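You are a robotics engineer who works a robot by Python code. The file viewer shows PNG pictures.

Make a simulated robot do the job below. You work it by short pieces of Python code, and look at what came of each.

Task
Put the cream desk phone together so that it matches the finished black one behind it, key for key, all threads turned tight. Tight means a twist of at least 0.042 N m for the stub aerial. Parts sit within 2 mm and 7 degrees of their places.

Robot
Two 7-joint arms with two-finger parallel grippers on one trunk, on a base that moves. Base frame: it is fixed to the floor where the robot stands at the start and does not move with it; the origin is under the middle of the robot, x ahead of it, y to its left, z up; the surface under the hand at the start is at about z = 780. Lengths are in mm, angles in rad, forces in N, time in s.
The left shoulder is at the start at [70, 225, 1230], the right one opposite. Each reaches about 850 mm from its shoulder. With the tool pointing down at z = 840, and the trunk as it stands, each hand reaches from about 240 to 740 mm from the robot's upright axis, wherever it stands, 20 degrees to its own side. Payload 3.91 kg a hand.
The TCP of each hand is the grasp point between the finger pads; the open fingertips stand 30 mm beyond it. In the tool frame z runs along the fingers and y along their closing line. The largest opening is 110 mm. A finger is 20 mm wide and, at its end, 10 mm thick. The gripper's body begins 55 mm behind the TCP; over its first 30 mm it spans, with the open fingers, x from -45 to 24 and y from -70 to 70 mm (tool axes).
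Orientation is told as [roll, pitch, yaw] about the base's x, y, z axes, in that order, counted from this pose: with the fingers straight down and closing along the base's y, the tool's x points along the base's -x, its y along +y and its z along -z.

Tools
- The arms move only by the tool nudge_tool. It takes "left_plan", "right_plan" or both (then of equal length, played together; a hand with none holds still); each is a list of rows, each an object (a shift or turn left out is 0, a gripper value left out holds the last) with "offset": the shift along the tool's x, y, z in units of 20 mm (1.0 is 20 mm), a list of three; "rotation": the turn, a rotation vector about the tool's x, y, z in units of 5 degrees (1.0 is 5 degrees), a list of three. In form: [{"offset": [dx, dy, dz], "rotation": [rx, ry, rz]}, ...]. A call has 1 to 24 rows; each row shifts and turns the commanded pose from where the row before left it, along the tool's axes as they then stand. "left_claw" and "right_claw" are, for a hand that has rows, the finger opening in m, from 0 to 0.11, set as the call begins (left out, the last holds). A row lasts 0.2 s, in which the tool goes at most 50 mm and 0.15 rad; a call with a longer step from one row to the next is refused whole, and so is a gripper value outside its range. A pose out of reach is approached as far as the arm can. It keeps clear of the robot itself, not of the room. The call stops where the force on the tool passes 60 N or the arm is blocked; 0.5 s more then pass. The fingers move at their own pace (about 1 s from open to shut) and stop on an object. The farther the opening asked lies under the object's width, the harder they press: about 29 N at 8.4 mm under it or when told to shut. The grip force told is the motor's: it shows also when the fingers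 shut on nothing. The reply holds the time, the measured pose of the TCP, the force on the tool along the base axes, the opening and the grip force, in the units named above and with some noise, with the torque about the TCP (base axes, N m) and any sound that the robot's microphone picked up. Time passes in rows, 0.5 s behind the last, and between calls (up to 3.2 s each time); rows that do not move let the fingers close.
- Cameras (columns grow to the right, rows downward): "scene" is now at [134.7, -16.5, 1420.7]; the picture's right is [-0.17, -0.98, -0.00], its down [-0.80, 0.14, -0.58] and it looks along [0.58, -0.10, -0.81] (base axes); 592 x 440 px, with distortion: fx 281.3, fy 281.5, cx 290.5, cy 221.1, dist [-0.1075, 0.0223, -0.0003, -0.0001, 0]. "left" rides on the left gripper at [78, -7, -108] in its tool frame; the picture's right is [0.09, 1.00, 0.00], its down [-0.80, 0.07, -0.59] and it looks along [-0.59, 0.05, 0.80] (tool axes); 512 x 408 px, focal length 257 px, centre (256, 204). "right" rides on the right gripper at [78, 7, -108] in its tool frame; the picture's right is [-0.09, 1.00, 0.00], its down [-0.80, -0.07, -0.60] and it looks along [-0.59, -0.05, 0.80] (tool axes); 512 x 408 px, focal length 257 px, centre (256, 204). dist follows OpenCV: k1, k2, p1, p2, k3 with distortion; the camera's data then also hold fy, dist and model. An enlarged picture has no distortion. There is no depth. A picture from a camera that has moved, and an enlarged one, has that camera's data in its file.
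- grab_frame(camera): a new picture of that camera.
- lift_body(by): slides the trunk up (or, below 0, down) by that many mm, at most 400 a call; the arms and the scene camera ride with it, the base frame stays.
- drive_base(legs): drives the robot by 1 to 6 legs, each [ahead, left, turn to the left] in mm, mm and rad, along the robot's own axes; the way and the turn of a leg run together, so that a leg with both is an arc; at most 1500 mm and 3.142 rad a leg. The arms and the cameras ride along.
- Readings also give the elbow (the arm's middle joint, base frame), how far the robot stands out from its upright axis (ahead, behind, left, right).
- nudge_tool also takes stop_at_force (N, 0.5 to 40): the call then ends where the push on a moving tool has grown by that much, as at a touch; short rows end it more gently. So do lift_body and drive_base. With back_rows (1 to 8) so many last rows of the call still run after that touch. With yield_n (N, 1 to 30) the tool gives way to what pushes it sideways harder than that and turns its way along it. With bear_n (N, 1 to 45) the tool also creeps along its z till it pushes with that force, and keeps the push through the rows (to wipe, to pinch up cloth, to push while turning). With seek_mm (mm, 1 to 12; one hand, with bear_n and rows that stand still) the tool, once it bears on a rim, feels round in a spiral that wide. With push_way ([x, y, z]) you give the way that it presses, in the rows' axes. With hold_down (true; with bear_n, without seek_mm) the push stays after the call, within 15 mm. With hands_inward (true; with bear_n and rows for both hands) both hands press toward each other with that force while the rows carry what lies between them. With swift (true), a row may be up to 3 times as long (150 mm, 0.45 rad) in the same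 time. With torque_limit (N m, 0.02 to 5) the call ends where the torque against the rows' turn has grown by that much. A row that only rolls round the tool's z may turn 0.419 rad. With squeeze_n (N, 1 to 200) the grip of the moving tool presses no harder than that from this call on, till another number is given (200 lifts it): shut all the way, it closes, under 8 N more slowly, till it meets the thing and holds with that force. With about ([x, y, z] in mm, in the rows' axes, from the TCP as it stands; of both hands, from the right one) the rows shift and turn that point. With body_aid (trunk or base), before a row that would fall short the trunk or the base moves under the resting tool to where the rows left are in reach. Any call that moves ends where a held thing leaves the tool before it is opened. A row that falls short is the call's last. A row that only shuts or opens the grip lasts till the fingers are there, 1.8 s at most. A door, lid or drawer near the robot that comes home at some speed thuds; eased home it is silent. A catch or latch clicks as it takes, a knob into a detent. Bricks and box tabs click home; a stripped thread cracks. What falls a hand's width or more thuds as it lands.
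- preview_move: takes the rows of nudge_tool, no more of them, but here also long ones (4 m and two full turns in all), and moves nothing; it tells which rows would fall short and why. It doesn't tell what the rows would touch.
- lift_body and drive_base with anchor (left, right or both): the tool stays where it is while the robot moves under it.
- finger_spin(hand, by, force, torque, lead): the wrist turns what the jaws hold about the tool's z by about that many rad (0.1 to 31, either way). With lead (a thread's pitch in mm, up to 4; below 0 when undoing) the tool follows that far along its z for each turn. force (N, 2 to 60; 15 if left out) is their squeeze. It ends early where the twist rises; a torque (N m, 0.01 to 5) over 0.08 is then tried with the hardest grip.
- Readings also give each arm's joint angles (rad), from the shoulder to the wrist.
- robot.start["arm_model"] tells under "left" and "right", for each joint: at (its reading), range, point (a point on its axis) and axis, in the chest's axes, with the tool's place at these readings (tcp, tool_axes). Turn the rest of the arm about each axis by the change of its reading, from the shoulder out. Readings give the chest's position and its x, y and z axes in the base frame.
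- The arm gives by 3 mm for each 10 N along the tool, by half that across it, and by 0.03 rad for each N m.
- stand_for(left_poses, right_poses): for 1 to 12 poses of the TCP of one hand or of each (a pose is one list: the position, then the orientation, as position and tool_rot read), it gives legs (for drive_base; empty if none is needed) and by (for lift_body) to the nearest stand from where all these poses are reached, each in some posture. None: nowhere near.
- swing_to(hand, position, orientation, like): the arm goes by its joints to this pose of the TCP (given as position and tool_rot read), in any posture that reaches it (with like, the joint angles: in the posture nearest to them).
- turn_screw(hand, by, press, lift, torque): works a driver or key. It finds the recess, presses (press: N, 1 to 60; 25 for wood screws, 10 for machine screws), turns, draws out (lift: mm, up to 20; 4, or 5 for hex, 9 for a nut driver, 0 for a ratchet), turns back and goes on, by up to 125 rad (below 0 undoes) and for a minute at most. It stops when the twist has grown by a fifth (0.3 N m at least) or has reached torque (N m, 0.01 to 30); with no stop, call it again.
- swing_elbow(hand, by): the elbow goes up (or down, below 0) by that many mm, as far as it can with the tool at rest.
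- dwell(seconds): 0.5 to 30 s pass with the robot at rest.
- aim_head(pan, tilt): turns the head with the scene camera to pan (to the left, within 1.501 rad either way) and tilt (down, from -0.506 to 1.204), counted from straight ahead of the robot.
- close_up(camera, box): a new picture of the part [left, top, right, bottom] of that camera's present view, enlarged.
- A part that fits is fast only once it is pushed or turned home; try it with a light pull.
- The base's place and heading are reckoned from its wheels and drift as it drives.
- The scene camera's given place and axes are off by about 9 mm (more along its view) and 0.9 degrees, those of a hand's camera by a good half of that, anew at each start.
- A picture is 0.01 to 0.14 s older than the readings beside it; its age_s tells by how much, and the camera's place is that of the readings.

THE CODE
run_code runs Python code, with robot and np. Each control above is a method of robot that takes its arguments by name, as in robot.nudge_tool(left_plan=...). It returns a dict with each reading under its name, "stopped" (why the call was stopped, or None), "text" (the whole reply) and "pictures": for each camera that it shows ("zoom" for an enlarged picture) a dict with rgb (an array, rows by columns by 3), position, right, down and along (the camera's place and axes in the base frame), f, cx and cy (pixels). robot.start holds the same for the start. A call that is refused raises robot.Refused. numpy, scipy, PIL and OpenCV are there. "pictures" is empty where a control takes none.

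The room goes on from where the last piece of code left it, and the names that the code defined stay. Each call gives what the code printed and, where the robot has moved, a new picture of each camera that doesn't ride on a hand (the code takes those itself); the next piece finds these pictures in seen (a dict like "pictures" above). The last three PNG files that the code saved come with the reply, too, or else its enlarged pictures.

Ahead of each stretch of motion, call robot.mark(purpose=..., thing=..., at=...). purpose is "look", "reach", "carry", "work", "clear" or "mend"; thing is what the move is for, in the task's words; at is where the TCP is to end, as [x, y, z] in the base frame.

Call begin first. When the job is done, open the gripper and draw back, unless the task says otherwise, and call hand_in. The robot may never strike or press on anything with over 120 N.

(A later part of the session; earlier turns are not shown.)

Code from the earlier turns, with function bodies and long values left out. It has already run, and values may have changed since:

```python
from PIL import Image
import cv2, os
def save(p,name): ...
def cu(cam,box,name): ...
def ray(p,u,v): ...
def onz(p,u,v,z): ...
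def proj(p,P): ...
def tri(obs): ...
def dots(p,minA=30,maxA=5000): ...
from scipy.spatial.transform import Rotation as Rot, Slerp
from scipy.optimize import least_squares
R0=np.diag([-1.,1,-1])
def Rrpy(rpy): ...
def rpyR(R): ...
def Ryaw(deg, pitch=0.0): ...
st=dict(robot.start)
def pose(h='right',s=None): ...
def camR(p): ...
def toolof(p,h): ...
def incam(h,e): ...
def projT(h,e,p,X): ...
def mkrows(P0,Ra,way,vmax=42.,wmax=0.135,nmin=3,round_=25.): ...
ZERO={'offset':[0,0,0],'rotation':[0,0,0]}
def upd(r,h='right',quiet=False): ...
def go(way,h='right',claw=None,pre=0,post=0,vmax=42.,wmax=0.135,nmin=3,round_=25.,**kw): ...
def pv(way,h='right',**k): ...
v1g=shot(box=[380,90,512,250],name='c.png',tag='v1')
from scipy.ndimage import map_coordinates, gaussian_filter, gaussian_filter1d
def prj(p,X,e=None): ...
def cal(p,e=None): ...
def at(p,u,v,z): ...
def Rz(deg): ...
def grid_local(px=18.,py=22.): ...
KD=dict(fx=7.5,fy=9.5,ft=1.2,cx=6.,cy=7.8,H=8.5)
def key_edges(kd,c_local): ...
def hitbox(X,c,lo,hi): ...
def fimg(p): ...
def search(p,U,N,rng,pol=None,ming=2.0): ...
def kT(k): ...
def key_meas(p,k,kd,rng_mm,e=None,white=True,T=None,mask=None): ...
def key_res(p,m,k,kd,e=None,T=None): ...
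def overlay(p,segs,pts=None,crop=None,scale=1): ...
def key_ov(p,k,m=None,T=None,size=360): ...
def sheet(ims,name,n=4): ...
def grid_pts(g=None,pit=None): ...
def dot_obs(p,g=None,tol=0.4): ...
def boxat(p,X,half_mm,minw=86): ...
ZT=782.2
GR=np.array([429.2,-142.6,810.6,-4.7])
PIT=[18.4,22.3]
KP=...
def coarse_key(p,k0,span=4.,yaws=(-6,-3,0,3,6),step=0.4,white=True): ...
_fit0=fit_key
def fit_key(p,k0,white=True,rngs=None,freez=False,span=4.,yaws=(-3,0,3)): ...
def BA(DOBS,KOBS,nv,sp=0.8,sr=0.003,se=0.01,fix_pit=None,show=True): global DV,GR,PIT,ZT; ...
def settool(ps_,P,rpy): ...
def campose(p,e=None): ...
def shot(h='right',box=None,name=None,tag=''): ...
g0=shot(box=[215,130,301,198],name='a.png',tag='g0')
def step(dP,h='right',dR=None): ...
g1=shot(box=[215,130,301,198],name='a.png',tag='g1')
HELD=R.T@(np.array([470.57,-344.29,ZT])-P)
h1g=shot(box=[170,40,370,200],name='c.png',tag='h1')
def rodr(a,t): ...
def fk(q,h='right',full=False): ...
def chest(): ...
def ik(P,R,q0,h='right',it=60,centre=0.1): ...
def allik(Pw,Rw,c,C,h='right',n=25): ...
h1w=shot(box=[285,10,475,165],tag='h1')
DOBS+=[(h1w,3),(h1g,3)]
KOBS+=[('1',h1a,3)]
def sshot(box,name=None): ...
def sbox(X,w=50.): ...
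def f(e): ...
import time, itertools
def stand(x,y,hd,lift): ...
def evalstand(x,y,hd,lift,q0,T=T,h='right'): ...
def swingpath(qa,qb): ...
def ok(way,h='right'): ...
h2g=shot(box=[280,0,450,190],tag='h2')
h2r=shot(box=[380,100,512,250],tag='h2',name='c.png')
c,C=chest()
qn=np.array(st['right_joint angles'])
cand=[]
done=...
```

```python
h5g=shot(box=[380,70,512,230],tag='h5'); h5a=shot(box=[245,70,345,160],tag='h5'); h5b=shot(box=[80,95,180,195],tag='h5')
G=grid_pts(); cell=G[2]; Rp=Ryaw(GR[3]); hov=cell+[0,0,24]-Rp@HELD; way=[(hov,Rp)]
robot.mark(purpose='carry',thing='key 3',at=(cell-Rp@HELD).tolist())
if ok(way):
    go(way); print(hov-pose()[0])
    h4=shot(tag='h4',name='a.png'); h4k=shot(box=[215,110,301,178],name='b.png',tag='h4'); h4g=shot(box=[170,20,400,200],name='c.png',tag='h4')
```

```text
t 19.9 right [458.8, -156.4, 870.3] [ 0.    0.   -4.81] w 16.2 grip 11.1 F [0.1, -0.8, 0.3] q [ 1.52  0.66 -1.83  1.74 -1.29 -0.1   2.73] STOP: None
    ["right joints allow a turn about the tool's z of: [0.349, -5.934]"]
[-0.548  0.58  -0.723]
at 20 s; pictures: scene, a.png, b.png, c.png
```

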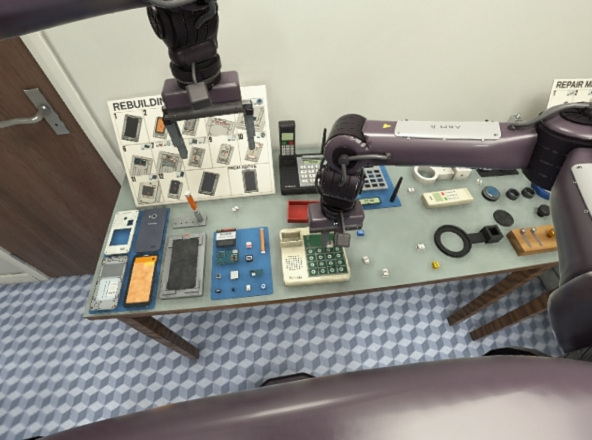

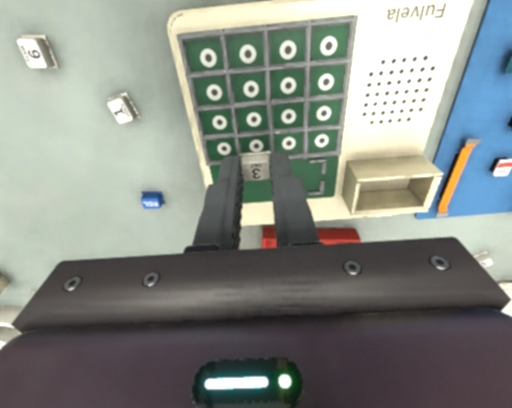

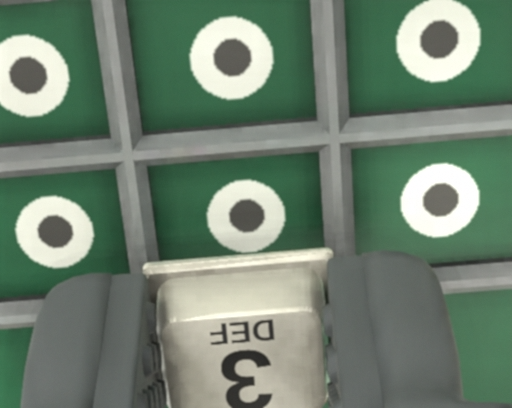

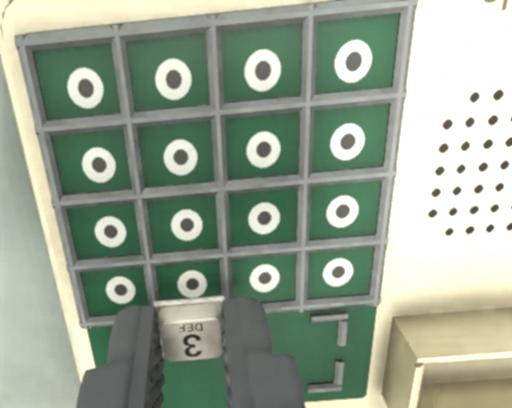

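```python
DOBS+=[(h2g,4),(h5g,5),(h4g,6),(h4k,6)]
h4a=shot(box=[80,75,166,143],tag='h4'); h4b=shot(box=[0,20,86,88],tag='h4')
KOBS+=[('1',h4a,6),('9',h4b,6),('1',h5a,5),('9',h5a,5),('*',h5b,5)]
BA(DOBS,KOBS,7,sp=0.3,sr=0.0012)
def grid_fit(ps_,g0=None,fixz=None):
    g0=GR if g0 is None else np.array(g0); D=[(p,dot_obs(p,g0)) for p in ps_]
    def f(g): return np.concatenate([(prj(p,grid_pts(g)[d[:,0].astype(int)])-d[:,1:]).ravel()/0.3 for p,d in D]+[[(g[2]-(fixz or g0[2]))/(0.01 if fixz else 1.)]])
    s=least_squares(f,g0,loss='soft_l1'); return s.x,sum(len(d) for _,d in D),np.sqrt(np.mean(s.fun**2))*0.3
for ps_ in([h4g],[h4k],[h2g],[h1w],[h5g],[v1g]): print(grid_fit(ps_))
def toG(X,g=None): g=GR if g is None else g; return (np.array(X)-g[:3])@Rz(g[3])
g4=grid_fit([h4g,h4k])[0]
for z in(0,2,3,4,5):
    print(z,[toG(at(h4k,u,v,g4[2]+z),g4)[:2].round(2) for u,v in[(127,155),(334,139),(149,167),(319,153),(143,134),(316,119)]])
print(grid_local(*PIT)[2])
Image.fromarray(cv2.resize(np.asarray(h4k['rgb'])[90:330,90:400],None,fx=4,fy=4,interpolation=cv2.INTER_CUBIC)).save('a.png')
```

```text
e [-1.938  1.289  3.806] [-10.607   6.401  -1.483] sd [0.312 0.167 0.493] [0.816 0.972 1.058]
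grid [ 431.205 -142.331  809.466   -4.743] [18.495 22.36 ] [0.343 0.215 0.52  0.07  0.022 0.028]
ZT 780.7610696792598 0.5310556282780482 {'fx': 7.32, 'fy': 9.35, 'ft': 1.2, 'cx': 5.89, 'cy': 7.86, 'H': 8.86} [0.776 9.712]
dv [[ 0.19 -0.19  0.03  1.82  1.34  0.94]
 [ 0.09  0.17 -0.26 -1.08  0.29 -1.27]
 [ 0.33  0.51 -0.21 -0.6   0.23  0.12]
 [-0.21  0.12  0.22  0.61  0.34  0.07]
 [ 0.07  0.02  0.15  0.58 -0.04  0.68]
 [-0.74 -0.62 -0.07 -0.9  -2.12 -0.75]
 [ 0.01  0.25  0.13 -0.49 -0.3   0.03]]
rms 0.7023128204945133
fingers [ 0.312 -0.161  0.199  0.156 -0.346 -0.12  -0.088 -0.349 -0.133 -0.291  0.314 -0.6   -0.579  0.626 -0.188  0.202]
(array([ 431.049, -142.669,  809.758,   -4.767]), 16, np.float64(0.18021617113227248))
(array([ 431.239, -142.618,  809.548,   -4.758]), 6, np.float64(0.9299997520072615))
(array([ 431.203, -142.316,  809.719,   -4.692]), 16, np.float64(0.06673835708430101))
(array([ 430.97 , -142.451,  809.8  ,   -4.774]), 16, np.float64(0.08434483379251007))
(array([ 430.515, -141.673,  809.139,   -4.818]), 14, np.float64(0.12824966987496808))
(array([ 431.691, -142.544,  809.026,   -4.808]), 13, np.float64(0.05919374899613276))
0 [array([ 19.27, -23.88]), array([19.45, -0.51]), array([ 20.9 , -21.58]), array([20.93, -2.28]), array([ 16.99, -21.77]), array([16.97, -2.39])]
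2 [array([ 18.47, -23.65]), array([18.64, -0.57]), array([ 20.08, -21.38]), array([20.11, -2.32]), array([ 16.22, -21.57]), array([16.19, -2.42])]
3 [array([ 18.07, -23.54]), array([18.24, -0.6 ]), array([ 19.67, -21.28]), array([19.7 , -2.33]), array([ 15.83, -21.47]), array([15.81, -2.44])]
4 [array([ 17.67, -23.42]), array([17.84, -0.63]), array([ 19.26, -21.18]), array([19.29, -2.35]), array([ 15.45, -21.36]), array([15.42, -2.45])]
5 [array([ 17.27, -23.31]), array([17.44, -0.65]), array([ 18.85, -21.08]), array([18.88, -2.37]), array([ 15.06, -21.26]), array([15.03, -2.47])]
[ 27.742 -11.18    0.   ]
at 20 s; pictures: a.png
```

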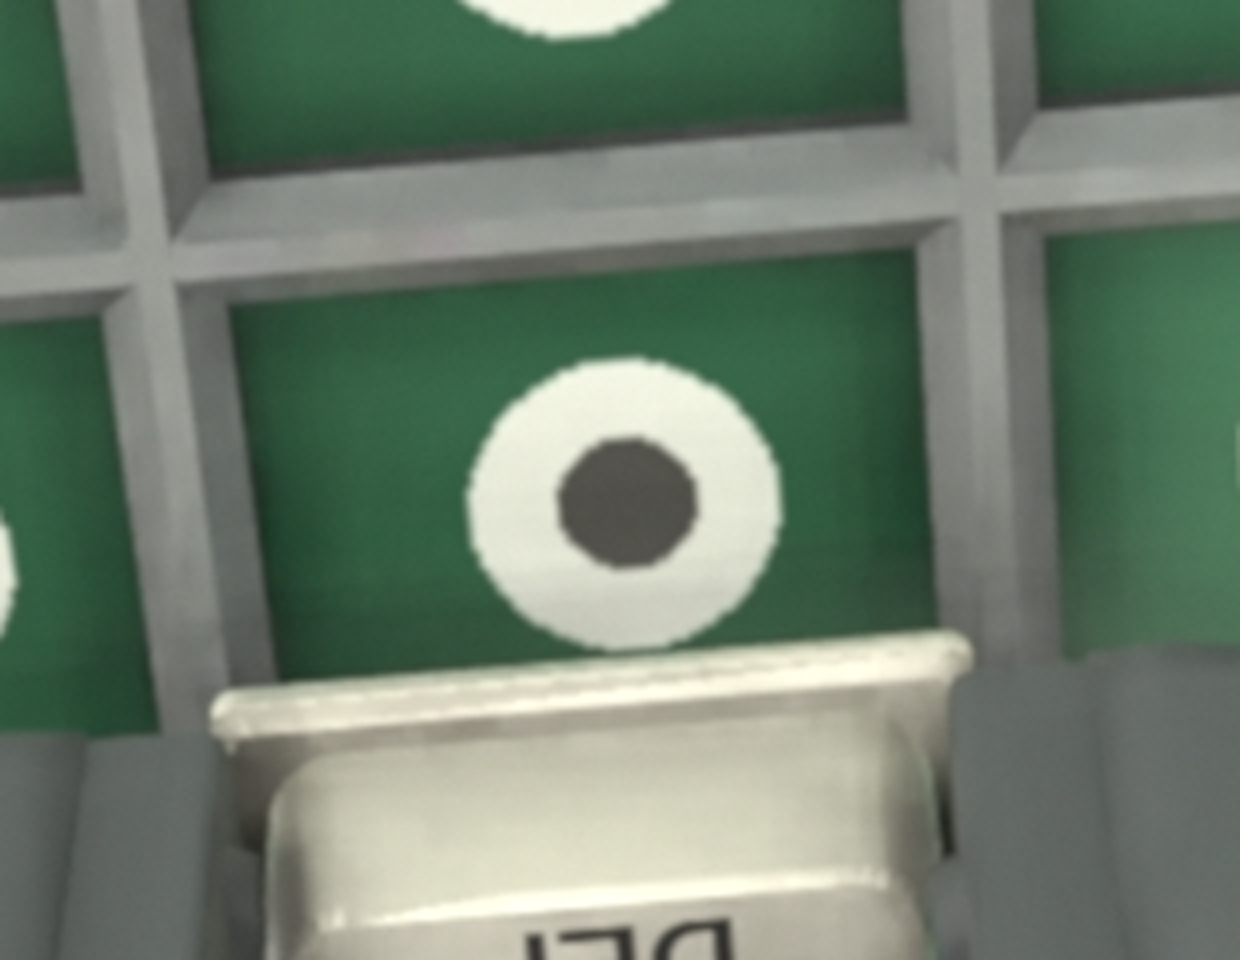

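```python
RB=dict(px=18.8,py=22.9,wb=1.7,h1=0.8,wt=0.5,h2=2.4)
def green(p):
    if '_g' not in p:
        im=np.asarray(p['rgb']).astype(np.float32); g=(im[...,1]-im[...,0])/(im[...,1]+im[...,0]+25)*400
        p['_g']={'rgb':np.repeat(g[...,None],3,2)}
    return p['_g']
def rib_pts(g,rb,c,idx):
    """idx rows: i,j,side(0:+x 1:-x 2:+y 3:-y),s -> the silhouette point of that cell wall seen from c"""
    R=Rz(g[3]); cl=R.T@(c-g[:3]); i,j,sd,s=idx.T; ctr=np.stack([(1.5-i)*rb['px'],(1.5-j)*rb['py']],1)
    ax=(sd>=2).astype(int); sg=np.where(sd%2==0,1.,-1.); half=np.where(ax==0,rb['px'],rb['py'])/2; oh=np.where(ax==0,rb['py'],rb['px'])/2-3.5
    ar=np.arange(len(idx)); base=ctr[ar,ax]; best=None
    V=[(rb['wb'],0.),(rb['wb'],rb['h1']),(rb['wt'],rb['h2'])]; cc=cl[ax]
    a=np.stack([base+sg*(half-w) for w,h in V],1); hh=np.array([h for w,h in V]); fl=a+(a-cc[:,None])*hh/(cl[2]-hh)
    k=(fl*sg[:,None]).argmin(1); X=np.zeros((len(idx),3)); X[ar,ax]=a[ar,k]; X[ar,1-ax]=ctr[ar,1-ax]+s*oh; X[:,2]=hh[k]
    Nn=np.zeros((len(idx),3)); Nn[ar,ax]=sg
    return X@R.T+g[:3],Nn@R.T
IDX=np.array([(i,j,sd,s) for i in range(4) for j in range(4) for sd in range(4) for s in(-.9,-.3,.3,.9)],float)
def rib_meas(p,g,rb,rng_mm=1.2):
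    c,Rc=campose(p); X,Nn=rib_pts(g,rb,c,IDX); U=prj(p,X); Tt=np.cross(Nn,[0,0,1.]); t=prj(p,X+Tt)-U; N=np.stack([-t[:,1],t[:,0]],1); N/=np.linalg.norm(N,axis=1)[:,None]
    dn=((prj(p,X+Nn)-U)*N).sum(1); N*=np.sign(dn)[:,None]; sc=np.abs(dn); gp=green(p)
    M,okk=search(gp,U,N,max(2,rng_mm*np.median(sc)),pol=-np.ones(len(U)),ming=6)
    im=np.asarray(p['rgb']).astype(np.float32); gi=fimg(gp)[...,0]
    s1=lambda Q,I: map_coordinates(I,[Q[:,1],Q[:,0]],order=1,mode='nearest')
    a=s1(M-N*sc[:,None]*0.8,gi); Qo=M+N*sc[:,None]*0.9; b=s1(Qo,gi); lum=s1(Qo,im.mean(2)); warm=s1(Qo,im[...,0]-im[...,2])
    okk&=(a>45)&(b<20)&(lum>95)&(warm<12)
    return IDX[okk],M[okk],N[okk],sc[okk]
def rib_res(p,m,g,rb):
    idx,M,N,sc=m; X,_=rib_pts(g,rb,campose(p)[0],idx); return ((prj(p,X)-M)*N).sum(1)/sc
vs=[h4g,h4k,h2g,h1w,h5g,v1g,h1g]; gs=[grid_fit([p])[0] for p in vs]
rk=['px','py','wb','h1']; off=np.array([0.3,-0.6,0.])
for it in range(4):
    ms=[rib_meas(p,np.r_[g[:3]+Rz(g[3])@off,g[3]],RB,1.5 if it<2 else 0.7) for p,g in zip(vs,gs)]
    def f(x):
        rb=dict(RB,**dict(zip(rk,x[3:]))); return np.concatenate([rib_res(p,m,np.r_[g[:3]+Rz(g[3])@x[:3],g[3]],rb) for p,m,g in zip(vs,ms,gs)]+[[x[2]*3]])
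    s=least_squares(f,np.r_[off,[RB[k] for k in rk]],loss='soft_l1',f_scale=0.1); off=s.x[:3]; RB.update(dict(zip(rk,s.x[3:])))
    print(s.x,np.median(np.abs(s.fun)),[len(m[0]) for m in ms])
g=np.r_[gs[0][:3]+Rz(gs[0][3])@off,gs[0][3]]; X,_=rib_pts(g,RB,campose(h4g)[0],ms[0][0])
Image.fromarray(overlay(h4g,[],prj(h4g,X),scale=2)).save('a.png')
```

```text
[-0.68  -0.597  0.681 18.952 22.945  1.875  0.853] 0.057104852701833096 [234, 53, 256, 255, 213, 201, 122]
[-0.686 -0.598  0.694 18.944 22.945  1.88   0.839] 0.05479113030785879 [235, 53, 256, 255, 221, 207, 118]
[-0.684 -0.597  0.694 18.946 22.945  1.88   0.836] 0.05496729316136103 [234, 51, 256, 253, 221, 207, 118]
[-0.684 -0.597  0.694 18.946 22.945  1.88   0.837] 0.0548112296525479 [234, 51, 256, 253, 221, 207, 118]
at 20 s; pictures: a.png
```

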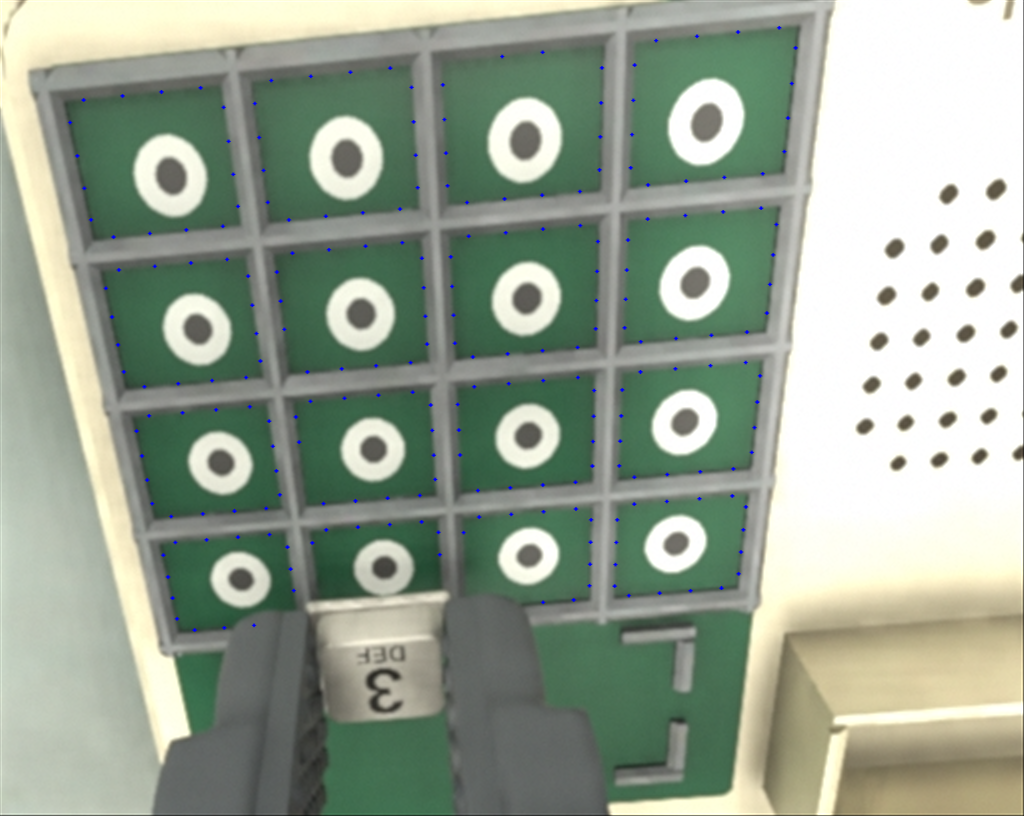

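```python
OFF=off.copy()
def cellpos(i,j,g=None):
    g=GR if g is None else g; return g[:3]+Rz(g[3])@np.array([OFF[0]+(1.5-i)*RB['px'],OFF[1]+(1.5-j)*RB['py'],0])
def intool(p,u,v,z):
    o,d=ray(cal(p),u,v); o=p['TR'].T@(o-p['TP']); d=p['TR'].T@d; return o+d*(z-o[2])/d[2]
for z in(35,36,37): print(z,intool(h4k,143,263,z),intool(h4k,332,247.5,z))
h4m=shot(box=[213,130,299,198],tag='h4',name='b.png')
def held_T(p,x,delta):
    """x: key bottom centre in the tool (3), tilt about the closing axis (deg), twist (deg); delta = hand yaw - key yaw"""
    Rk=R0@Rz(-delta+x[4]); Rk=Rot.from_euler('y',x[3],degrees=True).as_matrix()@Rk
    return p['TP']+p['TR']@np.array(x[:3]),p['TR']@Rk
def fit_held(p,x0,delta,white=True,sz=0.3,lean=0.):
    x=np.array(x0,float); w=p['width']
    def mask(Xw,c):
        X=(Xw-p['TP'])@p['TR']; cl=(c-p['TP'])@p['TR']
        return ~(hitbox(X,cl,(-10.5,w/2-0.8,-40),(10.5,w/2+11,30.3))|hitbox(X,cl,(-10.5,-w/2-11,-40),(10.5,-w/2+0.8,30.3)))
    for rg in(1.0,0.6,0.4):
        m=key_meas(p,None,KD,rg,white=None,T=held_T(p,x,delta),mask=mask)
        f=lambda y: np.concatenate([key_res(p,m,None,KD,T=held_T(p,y,delta))/0.2,[(y[1]-0)/0.1,(y[2]-x0[2])/sz,(y[3]-lean)/6,y[4]/1.]])
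        s=least_squares(f,x,loss='soft_l1'); x=s.x
    return x,m,np.median(np.abs(s.fun))*0.2
ims=[]
for p in (g1,h4m):
    x,m,r_=fit_held(p,[0.3,0,36.0,0,0],0); print(x,r_); ims.append(key_ov(p,None,m,T=held_T(p,x,0),size=500))
sheet(ims,'a.png')
print(grid_fit([h4g]),cellpos(0,2,grid_fit([h4g])[0]),cellpos(0,2))
```

```text
35 [ 8.362 -9.481 35.   ] [ 8.413  9.417 35.   ]
36 [ 7.88  -9.593 36.   ] [ 7.932  9.44  36.   ]
37 [ 7.399 -9.705 37.   ] [ 7.45   9.463 37.   ]
[ 0.615 -0.    35.769  2.032  0.21 ] 0.13265116875950525
[ 1.095 -0.    35.537  5.561  0.15 ] 0.18197535780355373
(array([ 431.049, -142.669,  809.758,   -4.767]), 16, np.float64(0.18021617113227248)) [ 457.685 -157.002  809.758] [ 457.846 -156.652  809.466]
at 20 s; pictures: b.png, a.png
```

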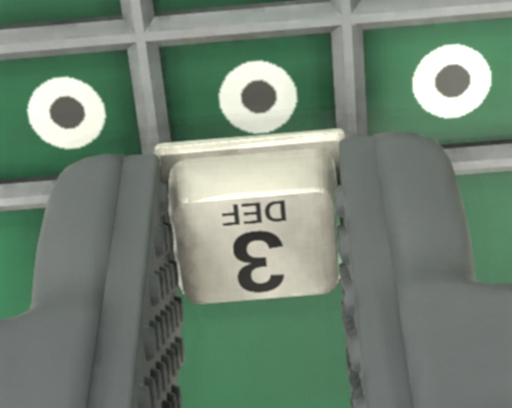

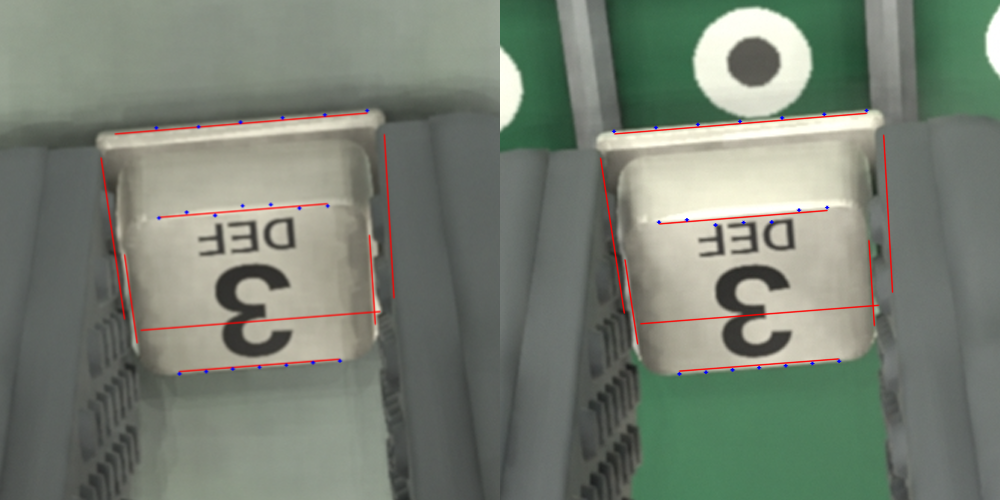

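```python
LOG=[]
def goto(way,h='right',**kw):
    P0=pose(h)[0]; r=go(way,h,**kw); e=pose(h)[0]-way[-1][0]; LOG.append((h,P0,np.array(way[-1][0]),e,np.array(st[h+'_joint angles']))); print('   err',e.round(2)); return r
HELD=np.array([0.55,-0.07,35.9]); g=grid_fit([h4g])[0]; cell=cellpos(0,2,g); cell[2]=809.6; Rp=Ryaw(g[3]); seat=cell-Rp@HELD; print(seat)
goto([(seat+[0,0,4.5],Rp)],nmin=5)
p5=shot(box=[213,115,299,183],tag='p5',name='a.png'); p5g=shot(box=[170,20,400,200],tag='p5'); print(grid_fit([p5g]))
```

```text
[ 458.239 -156.978  845.5  ]
t 21.3 right [458.7, -157.6, 849.8] [ 0.    0.   -4.81] w 16.2 grip 11.1 F [0.2, 0.4, 0.2] q [ 1.48  0.65 -1.86  1.71 -1.24 -0.12  2.71] STOP: None
    ["right joints allow a turn about the tool's z of: [0.349, -5.934]"]
   err [ 0.46 -0.62 -0.2 ]
(array([ 431.569, -142.035,  809.445,   -4.78 ]), 13, np.float64(0.15911135563935364))
at 21 s; pictures: scene, a.png
```

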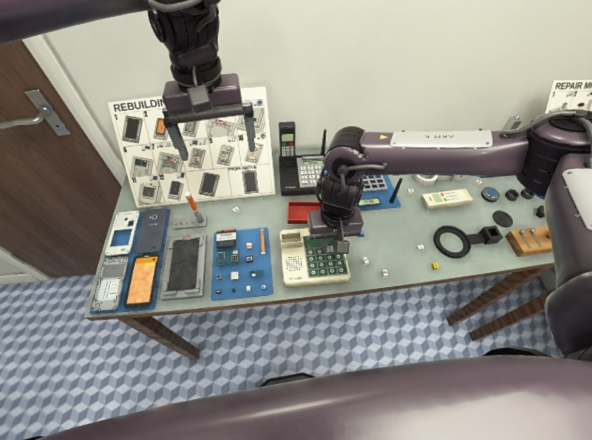

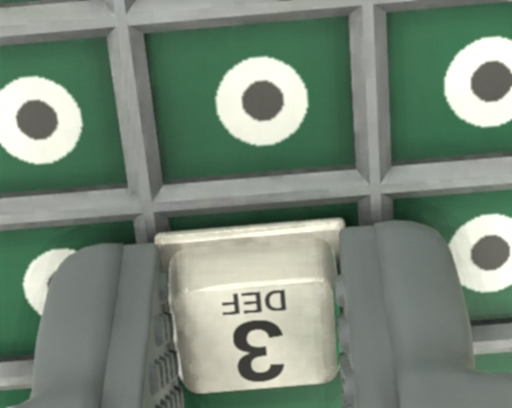

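```python
g=grid_fit([p5g])[0]; cell=cellpos(0,2,g); seat=cell-Rp@HELD; d=seat-pose()[0]; print(d)
P0=pose()[0]
rows=[step([d[0],d[1],-0.8])]+[step([0,0,-0.7])]*6
r=upd(robot.nudge_tool(right_plan=rows,stop_at_force=2.5))
print(pose()[0]-P0)
p6=shot(box=[213,115,299,183],tag='p6',name='a.png'); p6g=shot(box=[170,20,400,200],tag='p6'); g6=grid_fit([p6g]); print(g6, cellpos(0,2,g6[0])-(pose()[0]+pose()[1]@HELD))
```

```text
[ 0.055  1.25  -4.455]
t 23.6 right [459.1, -156.9, 844.9] [ 0.    0.   -4.81] w 16.2 grip 10.5 F [0.2, 0.1, 1.1] q [ 1.47  0.64 -1.86  1.7  -1.23 -0.13  2.7 ] STOP: stopped in row 7 (right hand): the force on the tool changed by as much as was asked; the commanded pose now lies on the row's line, as far along as the tool got
    ["right joints allow a turn about the tool's z of: [0.349, -5.934]", "stopped in row 7 (right hand): the force on the tool changed by as much as was asked; the commanded pose now lies on the row's line, as far along as the tool got"]
[ 0.4  0.7 -4.9]
(array([ 431.526, -142.663,  809.146,   -4.786]), 13, np.float64(0.1682635726997285)) [-0.39  -0.081  0.146]
at 24 s; pictures: scene, a.png
```

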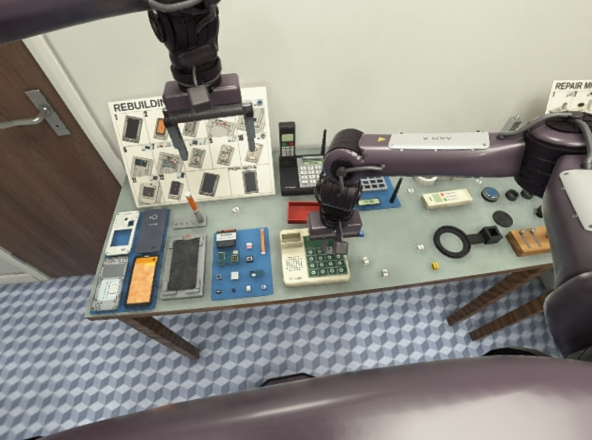

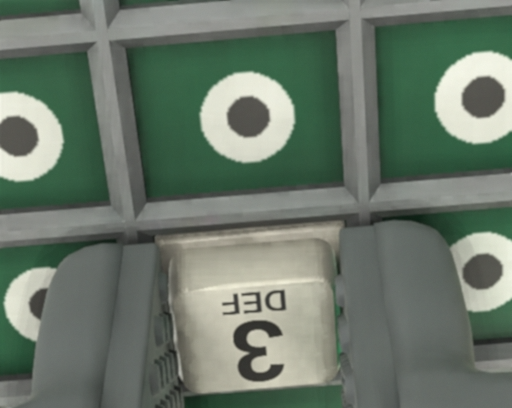

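```python
GR[2]=809.4
g2=grid_fit([h2g],fixz=809.4)[0]; g4=grid_fit([h4g],fixz=809.4)[0]; print(g2,g4)
print('cradle base',[toG(at(h2r,u,v,809.4),g2).round(1) for u,v in[(209,90),(175,172),(358,97)]])
for z in (830,835,840): print('cradle top',z,[toG(at(h2r,u,v,z),g2).round(1) for u,v in[(241,123),(204,204),(406,129),(357,213)]])
print('base h4',toG(at(h4g,393,317,809.4),g4),[toG(at(h4g,414,358,z),g4) for z in(830,835,840)])
for z in(2,3,4,5): print('bracket',z,toG(at(h4g,347,314,809.4+z),g4),toG(at(h2r,171,80,809.4+z),g2),toG(at(h4g,342,389,809.4+z),g4),toG(at(h2r,142,160,809.4+z),g2))
print(toG(cellpos(0,0)))
save(h2g,'a.png'); save(h1w,'b.png'); save(h5b,'c.png')
```

```text
[ 431.261 -142.2    809.401   -4.691] [ 431.133 -142.661  809.402   -4.761]
cradle base [array([44.6, 53.2, -0. ]), array([76. , 53.1, -0. ]), array([ 44.4, 105.6,  -0. ])]
cradle top 830 [array([47.1, 55.2, 20.6]), array([77.2, 55.1, 20.6]), array([ 46.5, 109.4,  20.6]), array([ 78.2, 110.2,  20.6])]
cradle top 835 [array([45. , 51.7, 25.6]), array([74.4, 51.7, 25.6]), array([ 44.4, 104.7,  25.6]), array([ 75.3, 105.5,  25.6])]
cradle top 840 [array([42.9, 48.3, 30.6]), array([71.6, 48.2, 30.6]), array([ 42.3, 100. ,  30.6]), array([ 72.4, 100.7,  30.6])]
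base h4 [44.868 52.455 -0.002] [array([47.727, 53.213, 20.598]), array([44.463, 51.204, 25.598]), array([41.199, 49.194, 30.598])]
bracket 2 [41.409 37.069  1.998] [41.054 37.819  1.999] [70.497 37.569  1.998] [70.841 38.129  1.999]
bracket 3 [40.869 36.812  2.998] [40.693 37.267  2.999] [69.779 37.308  2.998] [70.348 37.576  2.999]
bracket 4 [40.329 36.554  3.998] [40.332 36.715  3.999] [69.061 37.048  3.998] [69.855 37.023  3.999]
bracket 5 [39.789 36.296  4.998] [39.97  36.164  4.999] [68.344 36.787  4.998] [69.362 36.47   4.999]
[27.734 33.82   0.   ]
at 24 s; pictures: a.png, b.png, c.png
```

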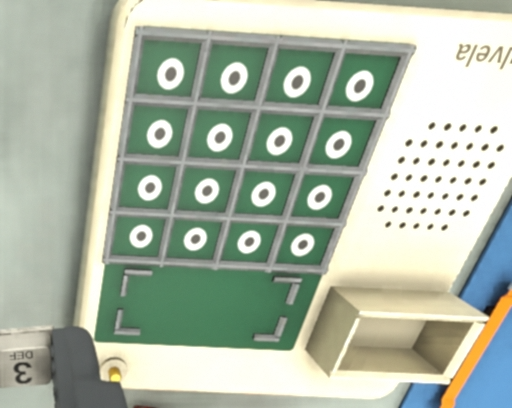

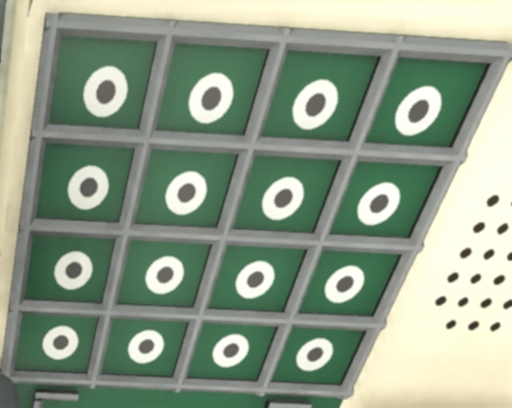

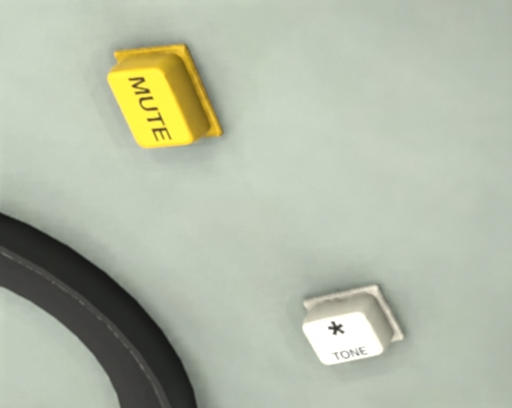

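```python
H9=9.0
def grasp_pose(k,delta,pinch=3.4,lean=0.,zt=None):
    """TCP pose for a key; with lean the lower tip corner region lies over the cap"""
    R=Ryaw(k[3]+delta,-lean); zt=k[2] if zt is None else zt
    xl=0. if lean==0 else 7.0      # tool x of the tip point that lies at the key's middle
    tip=np.array([k[0],k[1],zt+H9-pinch+(0 if lean==0 else (10-xl)*np.sin(np.radians(lean)))])
    return tip-R@np.array([xl,0,30.]),R
def look_key(k,h='right',white=True,name=None,span=3.,yaws=(-3,0,3),half=24):
    p0={'hand':h}; p0['TP'],p0['TR']=pose(h)
    p=shot(h,box=boxat(p0,np.array(k[:3])+[0,0,4],half),tag='key')
    k2,m,r_=fit_key(p,k,white=white,span=span,yaws=yaws); print('   key',k2.round(2),'moved',(k2-k).round(2),'res',round(r_,3),'n',len(m[0]))
    return k2,key_ov(p,k2,m,size=420),p
def leave(h='right',up=22.):
    P,R=pose(h); return [(P+[0,0,up],R)]
KP['MUTE']=np.array([*at(h5b,155,104,ZT+9)[:2],ZT,88.]); k,m,r_=fit_key(h5b,KP['MUTE'],white=False,yaws=(-9,-6,-3,0,3,6,9)); KP['MUTE']=k; print(k,r_)
for n in KP: KP[n][2]=ZT
cur='1'; delta=90; k=KP[cur]; Pg,Rg=grasp_pose(k,delta)
way=leave()+[(Pg+[0,0,50],None),(Pg+[0,0,20],Rg),(Pg,Rg)]
way[1]=(np.array([Pg[0],Pg[1],way[0][0][2]]),Rg); way.pop(2)
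assert ok(way)
robot.mark(purpose='clear',thing='key 3',at=way[0][0].tolist())
upd(robot.nudge_tool(right_plan=[ZERO],right_claw=0.026))
robot.mark(purpose='reach',thing='key 1',at=Pg.tolist())
goto(way)
k,im,pk=look_key(k); KP[cur]=k
pp=shot(name='b.png'); sheet([im],'a.png')
```

```text
[ 375.445 -421.283  780.761   85.766] 0.05568779906537908
t 24.4 right [458.3, -156.5, 845.8] [ 0.    0.06 -4.81] w 26.0 grip 0.0 F [-0.3, 0.4, -0.4] q [ 1.47  0.64 -1.86  1.7  -1.24 -0.13  2.7 ] STOP: None
    ["right joints allow a turn about the tool's z of: [0.349, -5.934]"]
t 26.1 right [423.4, -248.6, 816.8] [0.17 0.06 6.76] w 26.0 grip 0.1 F [0.0, -0.9, 0.3] q [ 1.44  0.93 -1.92  1.82 -1.14 -0.19  2.31] STOP: None
    ["right joints allow a turn about the tool's z of: [0.698, -5.411]"]
   err [-1.22 -0.46  0.44]
   key [ 423.99 -248.12  780.76  -83.31] moved [-0.63  0.02  0.   -0.22] res 0.066 n 44
at 26 s; pictures: scene, b.png, a.png
```

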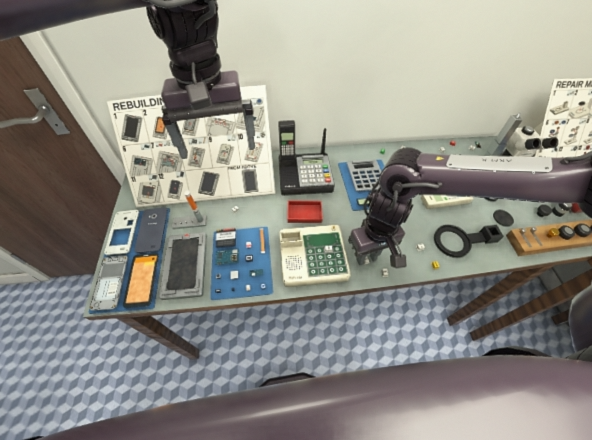

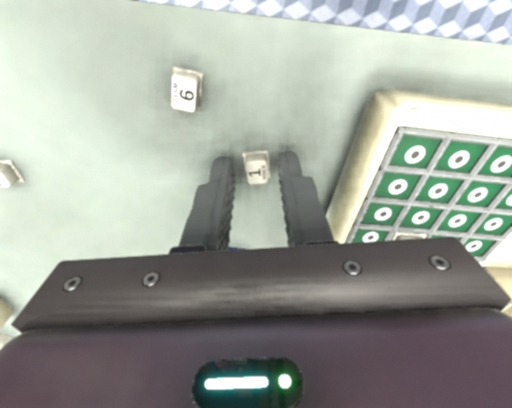

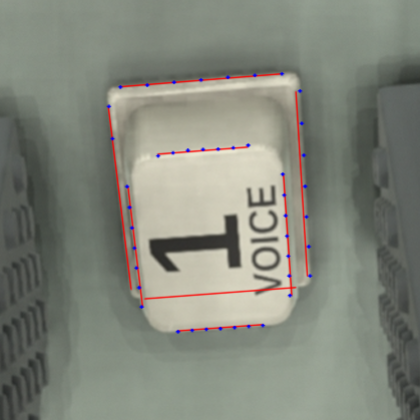

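```python
print('free z',_fit0(pk,k,rngs=(0.5,0.4),freez=True)[::2],_fit0(g0,[469.2,-345.3,ZT,21.2],rngs=(0.5,0.4),freez=True)[::2])
def hbox(h='right'): return [213,130,299,198]
def fit_held(p,x0,delta,lean=0.):
    """x0: key bottom centre in the tool. Only the two silhouette edges count; the key keeps its height."""
    w=p['width']
    def T(y):
        Rk=Rot.from_euler('y',lean+y[1],degrees=True).as_matrix(); 
        return p['TP']+p['TR']@(np.array([x0[0],0,x0[2]])+Rot.from_euler('y',lean,degrees=True).as_matrix()@[y[0],0,0]),p['TR']@Rk@R0@Rz(-delta+y[2])
    y=np.zeros(3)
    for rg in(1.3,0.7,0.4):
        t,R=T(y); M,cl,sc=key_meas(p,None,KD,rg,white=None,T=(t,R)); E=key_edges(KD,cl); xt=p['TR'][:,0]
        keep=[j for j,(A,B,ty) in enumerate(E) if (((R@((np.array(A)+B)/2*[1,1,0]))@xt)*(1 if ty=='f' else -1)>4)]
        M=M[np.isin(M[:,0],keep)&(M[:,1]>0.05)&(M[:,1]<0.95)]; m=(M,cl,sc)
        s=least_squares(lambda y:np.r_[key_res(p,m,None,KD,T=T(y))/0.1,y[1]/1.5,y[2]/1.],y,loss='soft_l1'); y=s.x
    t,R=T(y); x=p['TR'].T@(t-p['TP']); print('   held',x.round(2),'tilt,twist',y[1:].round(2),'res',round(float(np.median(np.abs(s.fun)))*0.1,3),len(M))
    return x,key_ov(p,None,m,T=(t,R),size=420),y
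def pinch(k,delta,pin=3.4,lean=0.,h='right',sq=12):
    Pg,Rg=grasp_pose(k,delta,pin,lean); P,R=pose(h); d=Pg-P; dt=R.T@d
    if abs(dt[0])<1.2: d=d-R[:,0]*dt[0]
    if abs(d[2])<0.35: d[2]=0
    dR=Rg if np.degrees(Rot.from_matrix(R.T@Rg).magnitude())>1 else None
    print('   correct',d.round(2))
    upd(robot.nudge_tool(**{h+'_plan':[step(d,h,dR),ZERO,ZERO,ZERO],h+'_claw':0.0},squeeze_n=sq),h)
    P,R=pose(h); x0=R.T@(np.array(k[:3])-P); p=shot(h,box=hbox(h),tag='held')
    x,im,y=fit_held(p,x0,delta,lean); return x,im
HELD,im=pinch(k,delta); sheet([im],'a.png')
s_=sshot([300,228,356,270],'b.png')
```

```text
free z (array([ 423.417, -248.115,  781.817,  -83.142]), 0.06919258629856775) (array([ 468.493, -345.505,  782.205,   20.99 ]), 0.07051453713984471)
   correct [-0.05  0.4  -0.44]
t 28.2 right [425.2, -246.8, 815.6] [ 0.34 -0.11  6.82] w 12.1 grip 12.0 F [-0.1, -0.7, -0.3] q [ 1.44  0.93 -1.92  1.82 -1.14 -0.19  2.31] STOP: None
    ["right joints allow a turn about the tool's z of: [0.698, -5.411]"]
   held [-0.78 -0.   34.83] tilt,twist [-0.49  0.22] res 0.056 10
at 28 s; pictures: scene, a.png, b.png
```

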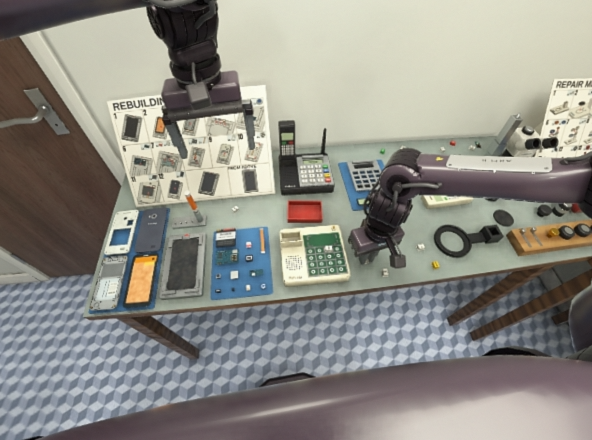

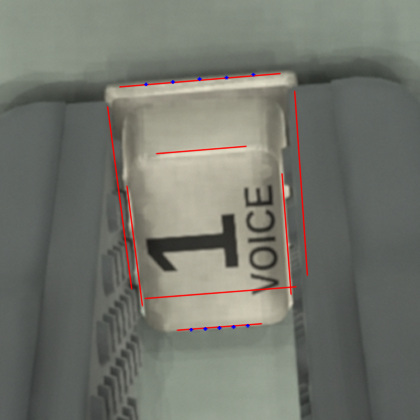

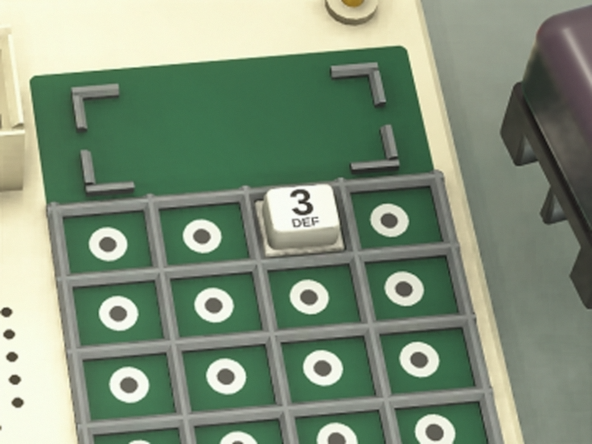

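```python
PLACED={(0,2):'3'}
def grid_look(h='right',name=None,g0=None,zsd=0.7):
    """grid pose as the hand camera sees it now, from dots and rib borders"""
    p0={'hand':h}; p0['TP'],p0['TR']=pose(h); g=np.array(GR if g0 is None else g0,float); gz=g[2]
    q=dict(p0,f=257.,cx=256.,cy=204.); U=prj(q,np.array([cellpos(i,j,g) for i in(-.6,3.6) for j in(-.6,3.6)]))
    lo=np.maximum(U.min(0),[0,0]); hi=np.minimum(U.max(0),[512,250]); p=shot(h,box=[lo[0],lo[1],hi[0],hi[1]],tag='grid',name=name)
    d=dot_obs(p,g); c=campose(p)[0]; w=p['width']
    def hidden(X):
        Xt=(X-p['TP'])@p['TR']; cl=(c-p['TP'])@p['TR']
        o=hitbox(Xt,cl,(-13,-w/2-13,-60),(13,w/2+13,37))|hitbox(Xt,cl,(-13,-w/2-20,-60),(13,w/2+20,12))|hitbox(Xt,cl,(-50,-75,-90),(26,75,-52))
        Xg=toG(X,g); cg=toG(c,g)
        for (i,j) in PLACED:
            m=toG(cellpos(i,j,g),g); o|=hitbox(Xg,cg,m+[-8.2,-10.2,-1],m+[8.2,10.2,3])|hitbox(Xg,cg,m+[-7,-9,0],m+[7,9,10])
        return o
    if len(d):
        Gd=grid_pts(g)[d[:,0].astype(int)]; hid=np.zeros(len(d),bool)
        for o in([4,0,0],[-4,0,0],[0,4,0],[0,-4,0]): hid|=hidden(Gd+o)
        d=d[~hid]
    sc=p['f']/((g[:3]-c)@campose(p)[1][:,2])
    for rg in(1.6,0.8,0.5):
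        gr=lambda x: np.r_[x[:3]+Rz(x[3])@OFF,x[3]]
        if rg==1.6 and len(d)>=2:
            g=least_squares(lambda x:np.r_[((prj(p,grid_pts(x)[d[:,0].astype(int)])-d[:,1:])/sc/0.06).ravel(),(x[2]-gz)/zsd,(x[3]-g[3])/0.3],g,loss='soft_l1').x
        m=rib_meas(p,gr(g),RB,rg); keep=~hidden(rib_pts(gr(g),RB,c,m[0])[0]); m=tuple(a[keep] for a in m)
        def f(x): return np.concatenate([((prj(p,grid_pts(x)[d[:,0].astype(int)])-d[:,1:])/sc/0.06).ravel(),rib_res(p,m,gr(x),RB)/0.15,[(x[2]-gz)/zsd,(x[3]-GR[3])/0.3]])
        s=least_squares(f,g,loss='soft_l1'); g=s.x
    sd=np.sqrt(np.diag(np.linalg.inv(s.jac.T@s.jac)))
    print('   grid',g.round(2),'vs',(g-GR).round(2),'sd',sd.round(2),'dots',len(d),'rib pts',len(m[0]),'res',round(float(np.median(np.abs(s.fun))),2))
    im=overlay(p,[],np.vstack([prj(p,rib_pts(gr(g),RB,c,m[0])[0]),prj(p,grid_pts(g)[d[:,0].astype(int)]).reshape(-1,2)]))
    return g,im
def carry_key(name,ij,delta,held,lean=0.,h='right',above=5.5,via=(),zc=None,dy=None):
    P,R=pose(h); Rp=Ryaw(GR[3]+delta,-lean); cell=cellpos(*ij); seat=cell-Rp@held; zc=zc or seat[2]+28
    way=[(np.array([P[0],P[1],zc]),None)]+list(via)+[(np.array([seat[0],seat[1],zc]),Rp),(seat+[0,0,above],Rp)]
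    way=turnway(P,R,way,h)
    assert ok(way,h)
    robot.mark(purpose='carry',thing=name,at=seat.tolist()); goto(way,h); return Rp
def yawof(R): return np.degrees(np.arctan2(-R[0,1],R[1,1]))
YAW={'right':6.8,'left':0.}
def unwrap(y,h='right',lo=None): 
    lo=(-60 if h=='right' else -300) if lo is None else lo
    return (y-lo)%360+lo
def turnway(P,R,way,h):
    """hold the orientation for the first 12 mm, and split turns of over 150 degrees so that they go the allowed way round"""
    first=way[0]; d=np.linalg.norm(first[0]-P); out=list(way)
    if first[1] is None and d>16: out=[(P+(first[0]-P)*12/d,R)]+out
    ks=[i for i,w in enumerate(out) if w[1] is not None]; pts=[P]+[w[0] for w in out]; S=np.r_[0,np.cumsum([np.linalg.norm(pts[i+1]-pts[i]) for i in range(len(out))])][1:]
    res=[]; last=(0.,R); 
    for i,w in enumerate(out):
        if w[1] is not None: last=(S[i],w[1]); res.append(w); continue
        nx=[k for k in ks if k>i]
        if not nx: res.append((w[0],last[1])); continue
        k=nx[0]; res.append((w[0],blend(last[1],out[k][1],(S[i]-last[0])/(S[k]-last[0]),h)))
    fin=[]; pp,Rp_=P,R
    for w in res:
        if abs(unwrap(yawof(w[1]),h)-unwrap(yawof(Rp_),h))>120: fin.append(((pp+w[0])/2,blend(Rp_,w[1],0.5,h)))
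        fin.append(w); pp,Rp_=w
    return fin
def blend(Ra,Rb,t,h='right'):
    ya,yb=unwrap(yawof(Ra),h),unwrap(yawof(Rb),h); A=Rz(-ya)@Ra; B=Rz(-yb)@Rb
    return Rz(ya+(yb-ya)*t)@Slerp([0,1],Rot.from_matrix([A,B]))(float(t)).as_matrix()
def align(ij,held,delta,lean=0.,h='right'):
    g,im=grid_look(h); p=shot(h,box=hbox(h),tag='held'); x,imh,y=fit_held(p,held,delta,lean); P,R=pose(h)
    d=cellpos(*ij,g)-(P+R@x); dyaw=(g[3]+delta-yawof(R)+180)%360-180; print('   to seat',d.round(2),'yaw',round(dyaw,2))
    sheet([cv2.resize(im,(int(420*im.shape[1]/im.shape[0]),420)),imh],'a.png'); return d,dyaw,x
HELD=np.array([-1.15,0,35.6])
carry_key('key 1',(0,0),90,HELD)
d,dyaw,HELD=align((0,0),HELD,90)
```

```text
t 31.3 right [461.6, -112.4, 849.1] [ 0.11  0.52 85.31] w 12.1 grip 11.9 F [0.5, -0.2, -0.2] q [ 1.58  0.48 -1.96  1.68 -1.19 -0.04  1.26] STOP: None
    ["right joints allow a turn about the tool's z of: [1.745, -4.538]"]
   err [ 0.05 -0.33 -1.4 ]
   grid [ 432.19 -142.39  809.41   -4.84] vs [ 0.99 -0.06  0.01 -0.1 ] sd [0.02 0.02 0.07 0.03] dots 13 rib pts 169 res 0.53
   held [-1.02  0.   35.6 ] tilt,twist [-0.7  -0.03] res 0.176 10
   to seat [ 1.1   0.66 -4.08] yaw -0.15
at 31 s; pictures: scene, a.png
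```

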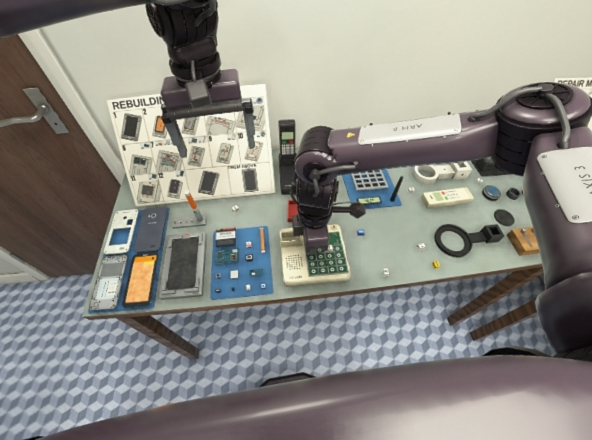

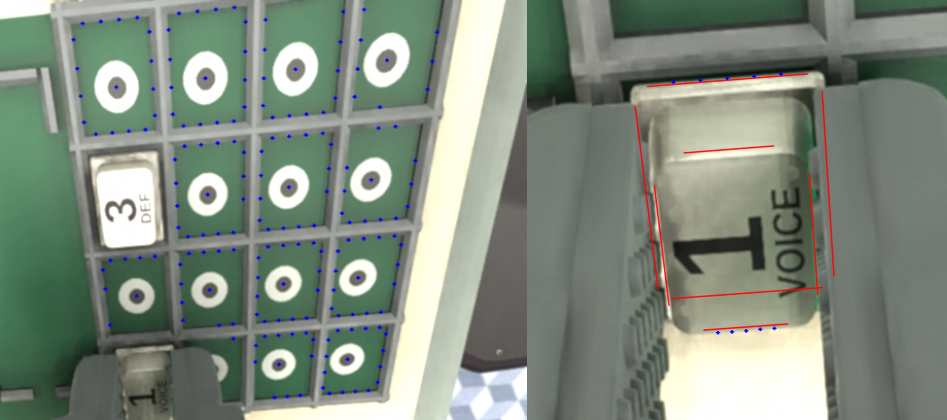

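```python
def lower(d,dyaw,ij,held,delta,lean=0.,h='right',stay=-0.3):
    P,R=pose(h); dz=d[2]+stay; n=max(1,int(np.ceil((-dz-0.6)/1.0)))
    first=min(0.6,max(0,-dz)) if n>0 else 0
    rows=[step([d[0],d[1],-first],h,Rz(dyaw)@R if abs(dyaw)>0.4 else None)]+[step([0,0,(dz+first)/n],h)]*n
    r=upd(robot.nudge_tool(**{h+'_plan':rows},stop_at_force=3),h,quiet=True); print('   lowered',pose(h)[0],r[h+'_force'],'touch' if r['stopped'] else 'no touch',r['t'])
    return align(ij,held,delta,lean,h)
d,dyaw,HELD=lower(d,dyaw,(0,0),HELD,90)
```

```text
lowered [ 461.  -111.9  847.4] [-0.2, 1.6, -0.3] no touch 32.6
   grid [ 430.89 -142.84  810.36   -4.8 ] vs [-0.31 -0.51  0.96 -0.05] sd [0.02 0.03 0.08 0.03] dots 11 rib pts 124 res 0.56
   held [-1.04  0.   35.6 ] tilt,twist [-0.7  -0.03] res 0.187 10
   to seat [ 0.36 -0.36 -1.43] yaw -0.11
at 33 s; pictures: scene, a.png
```

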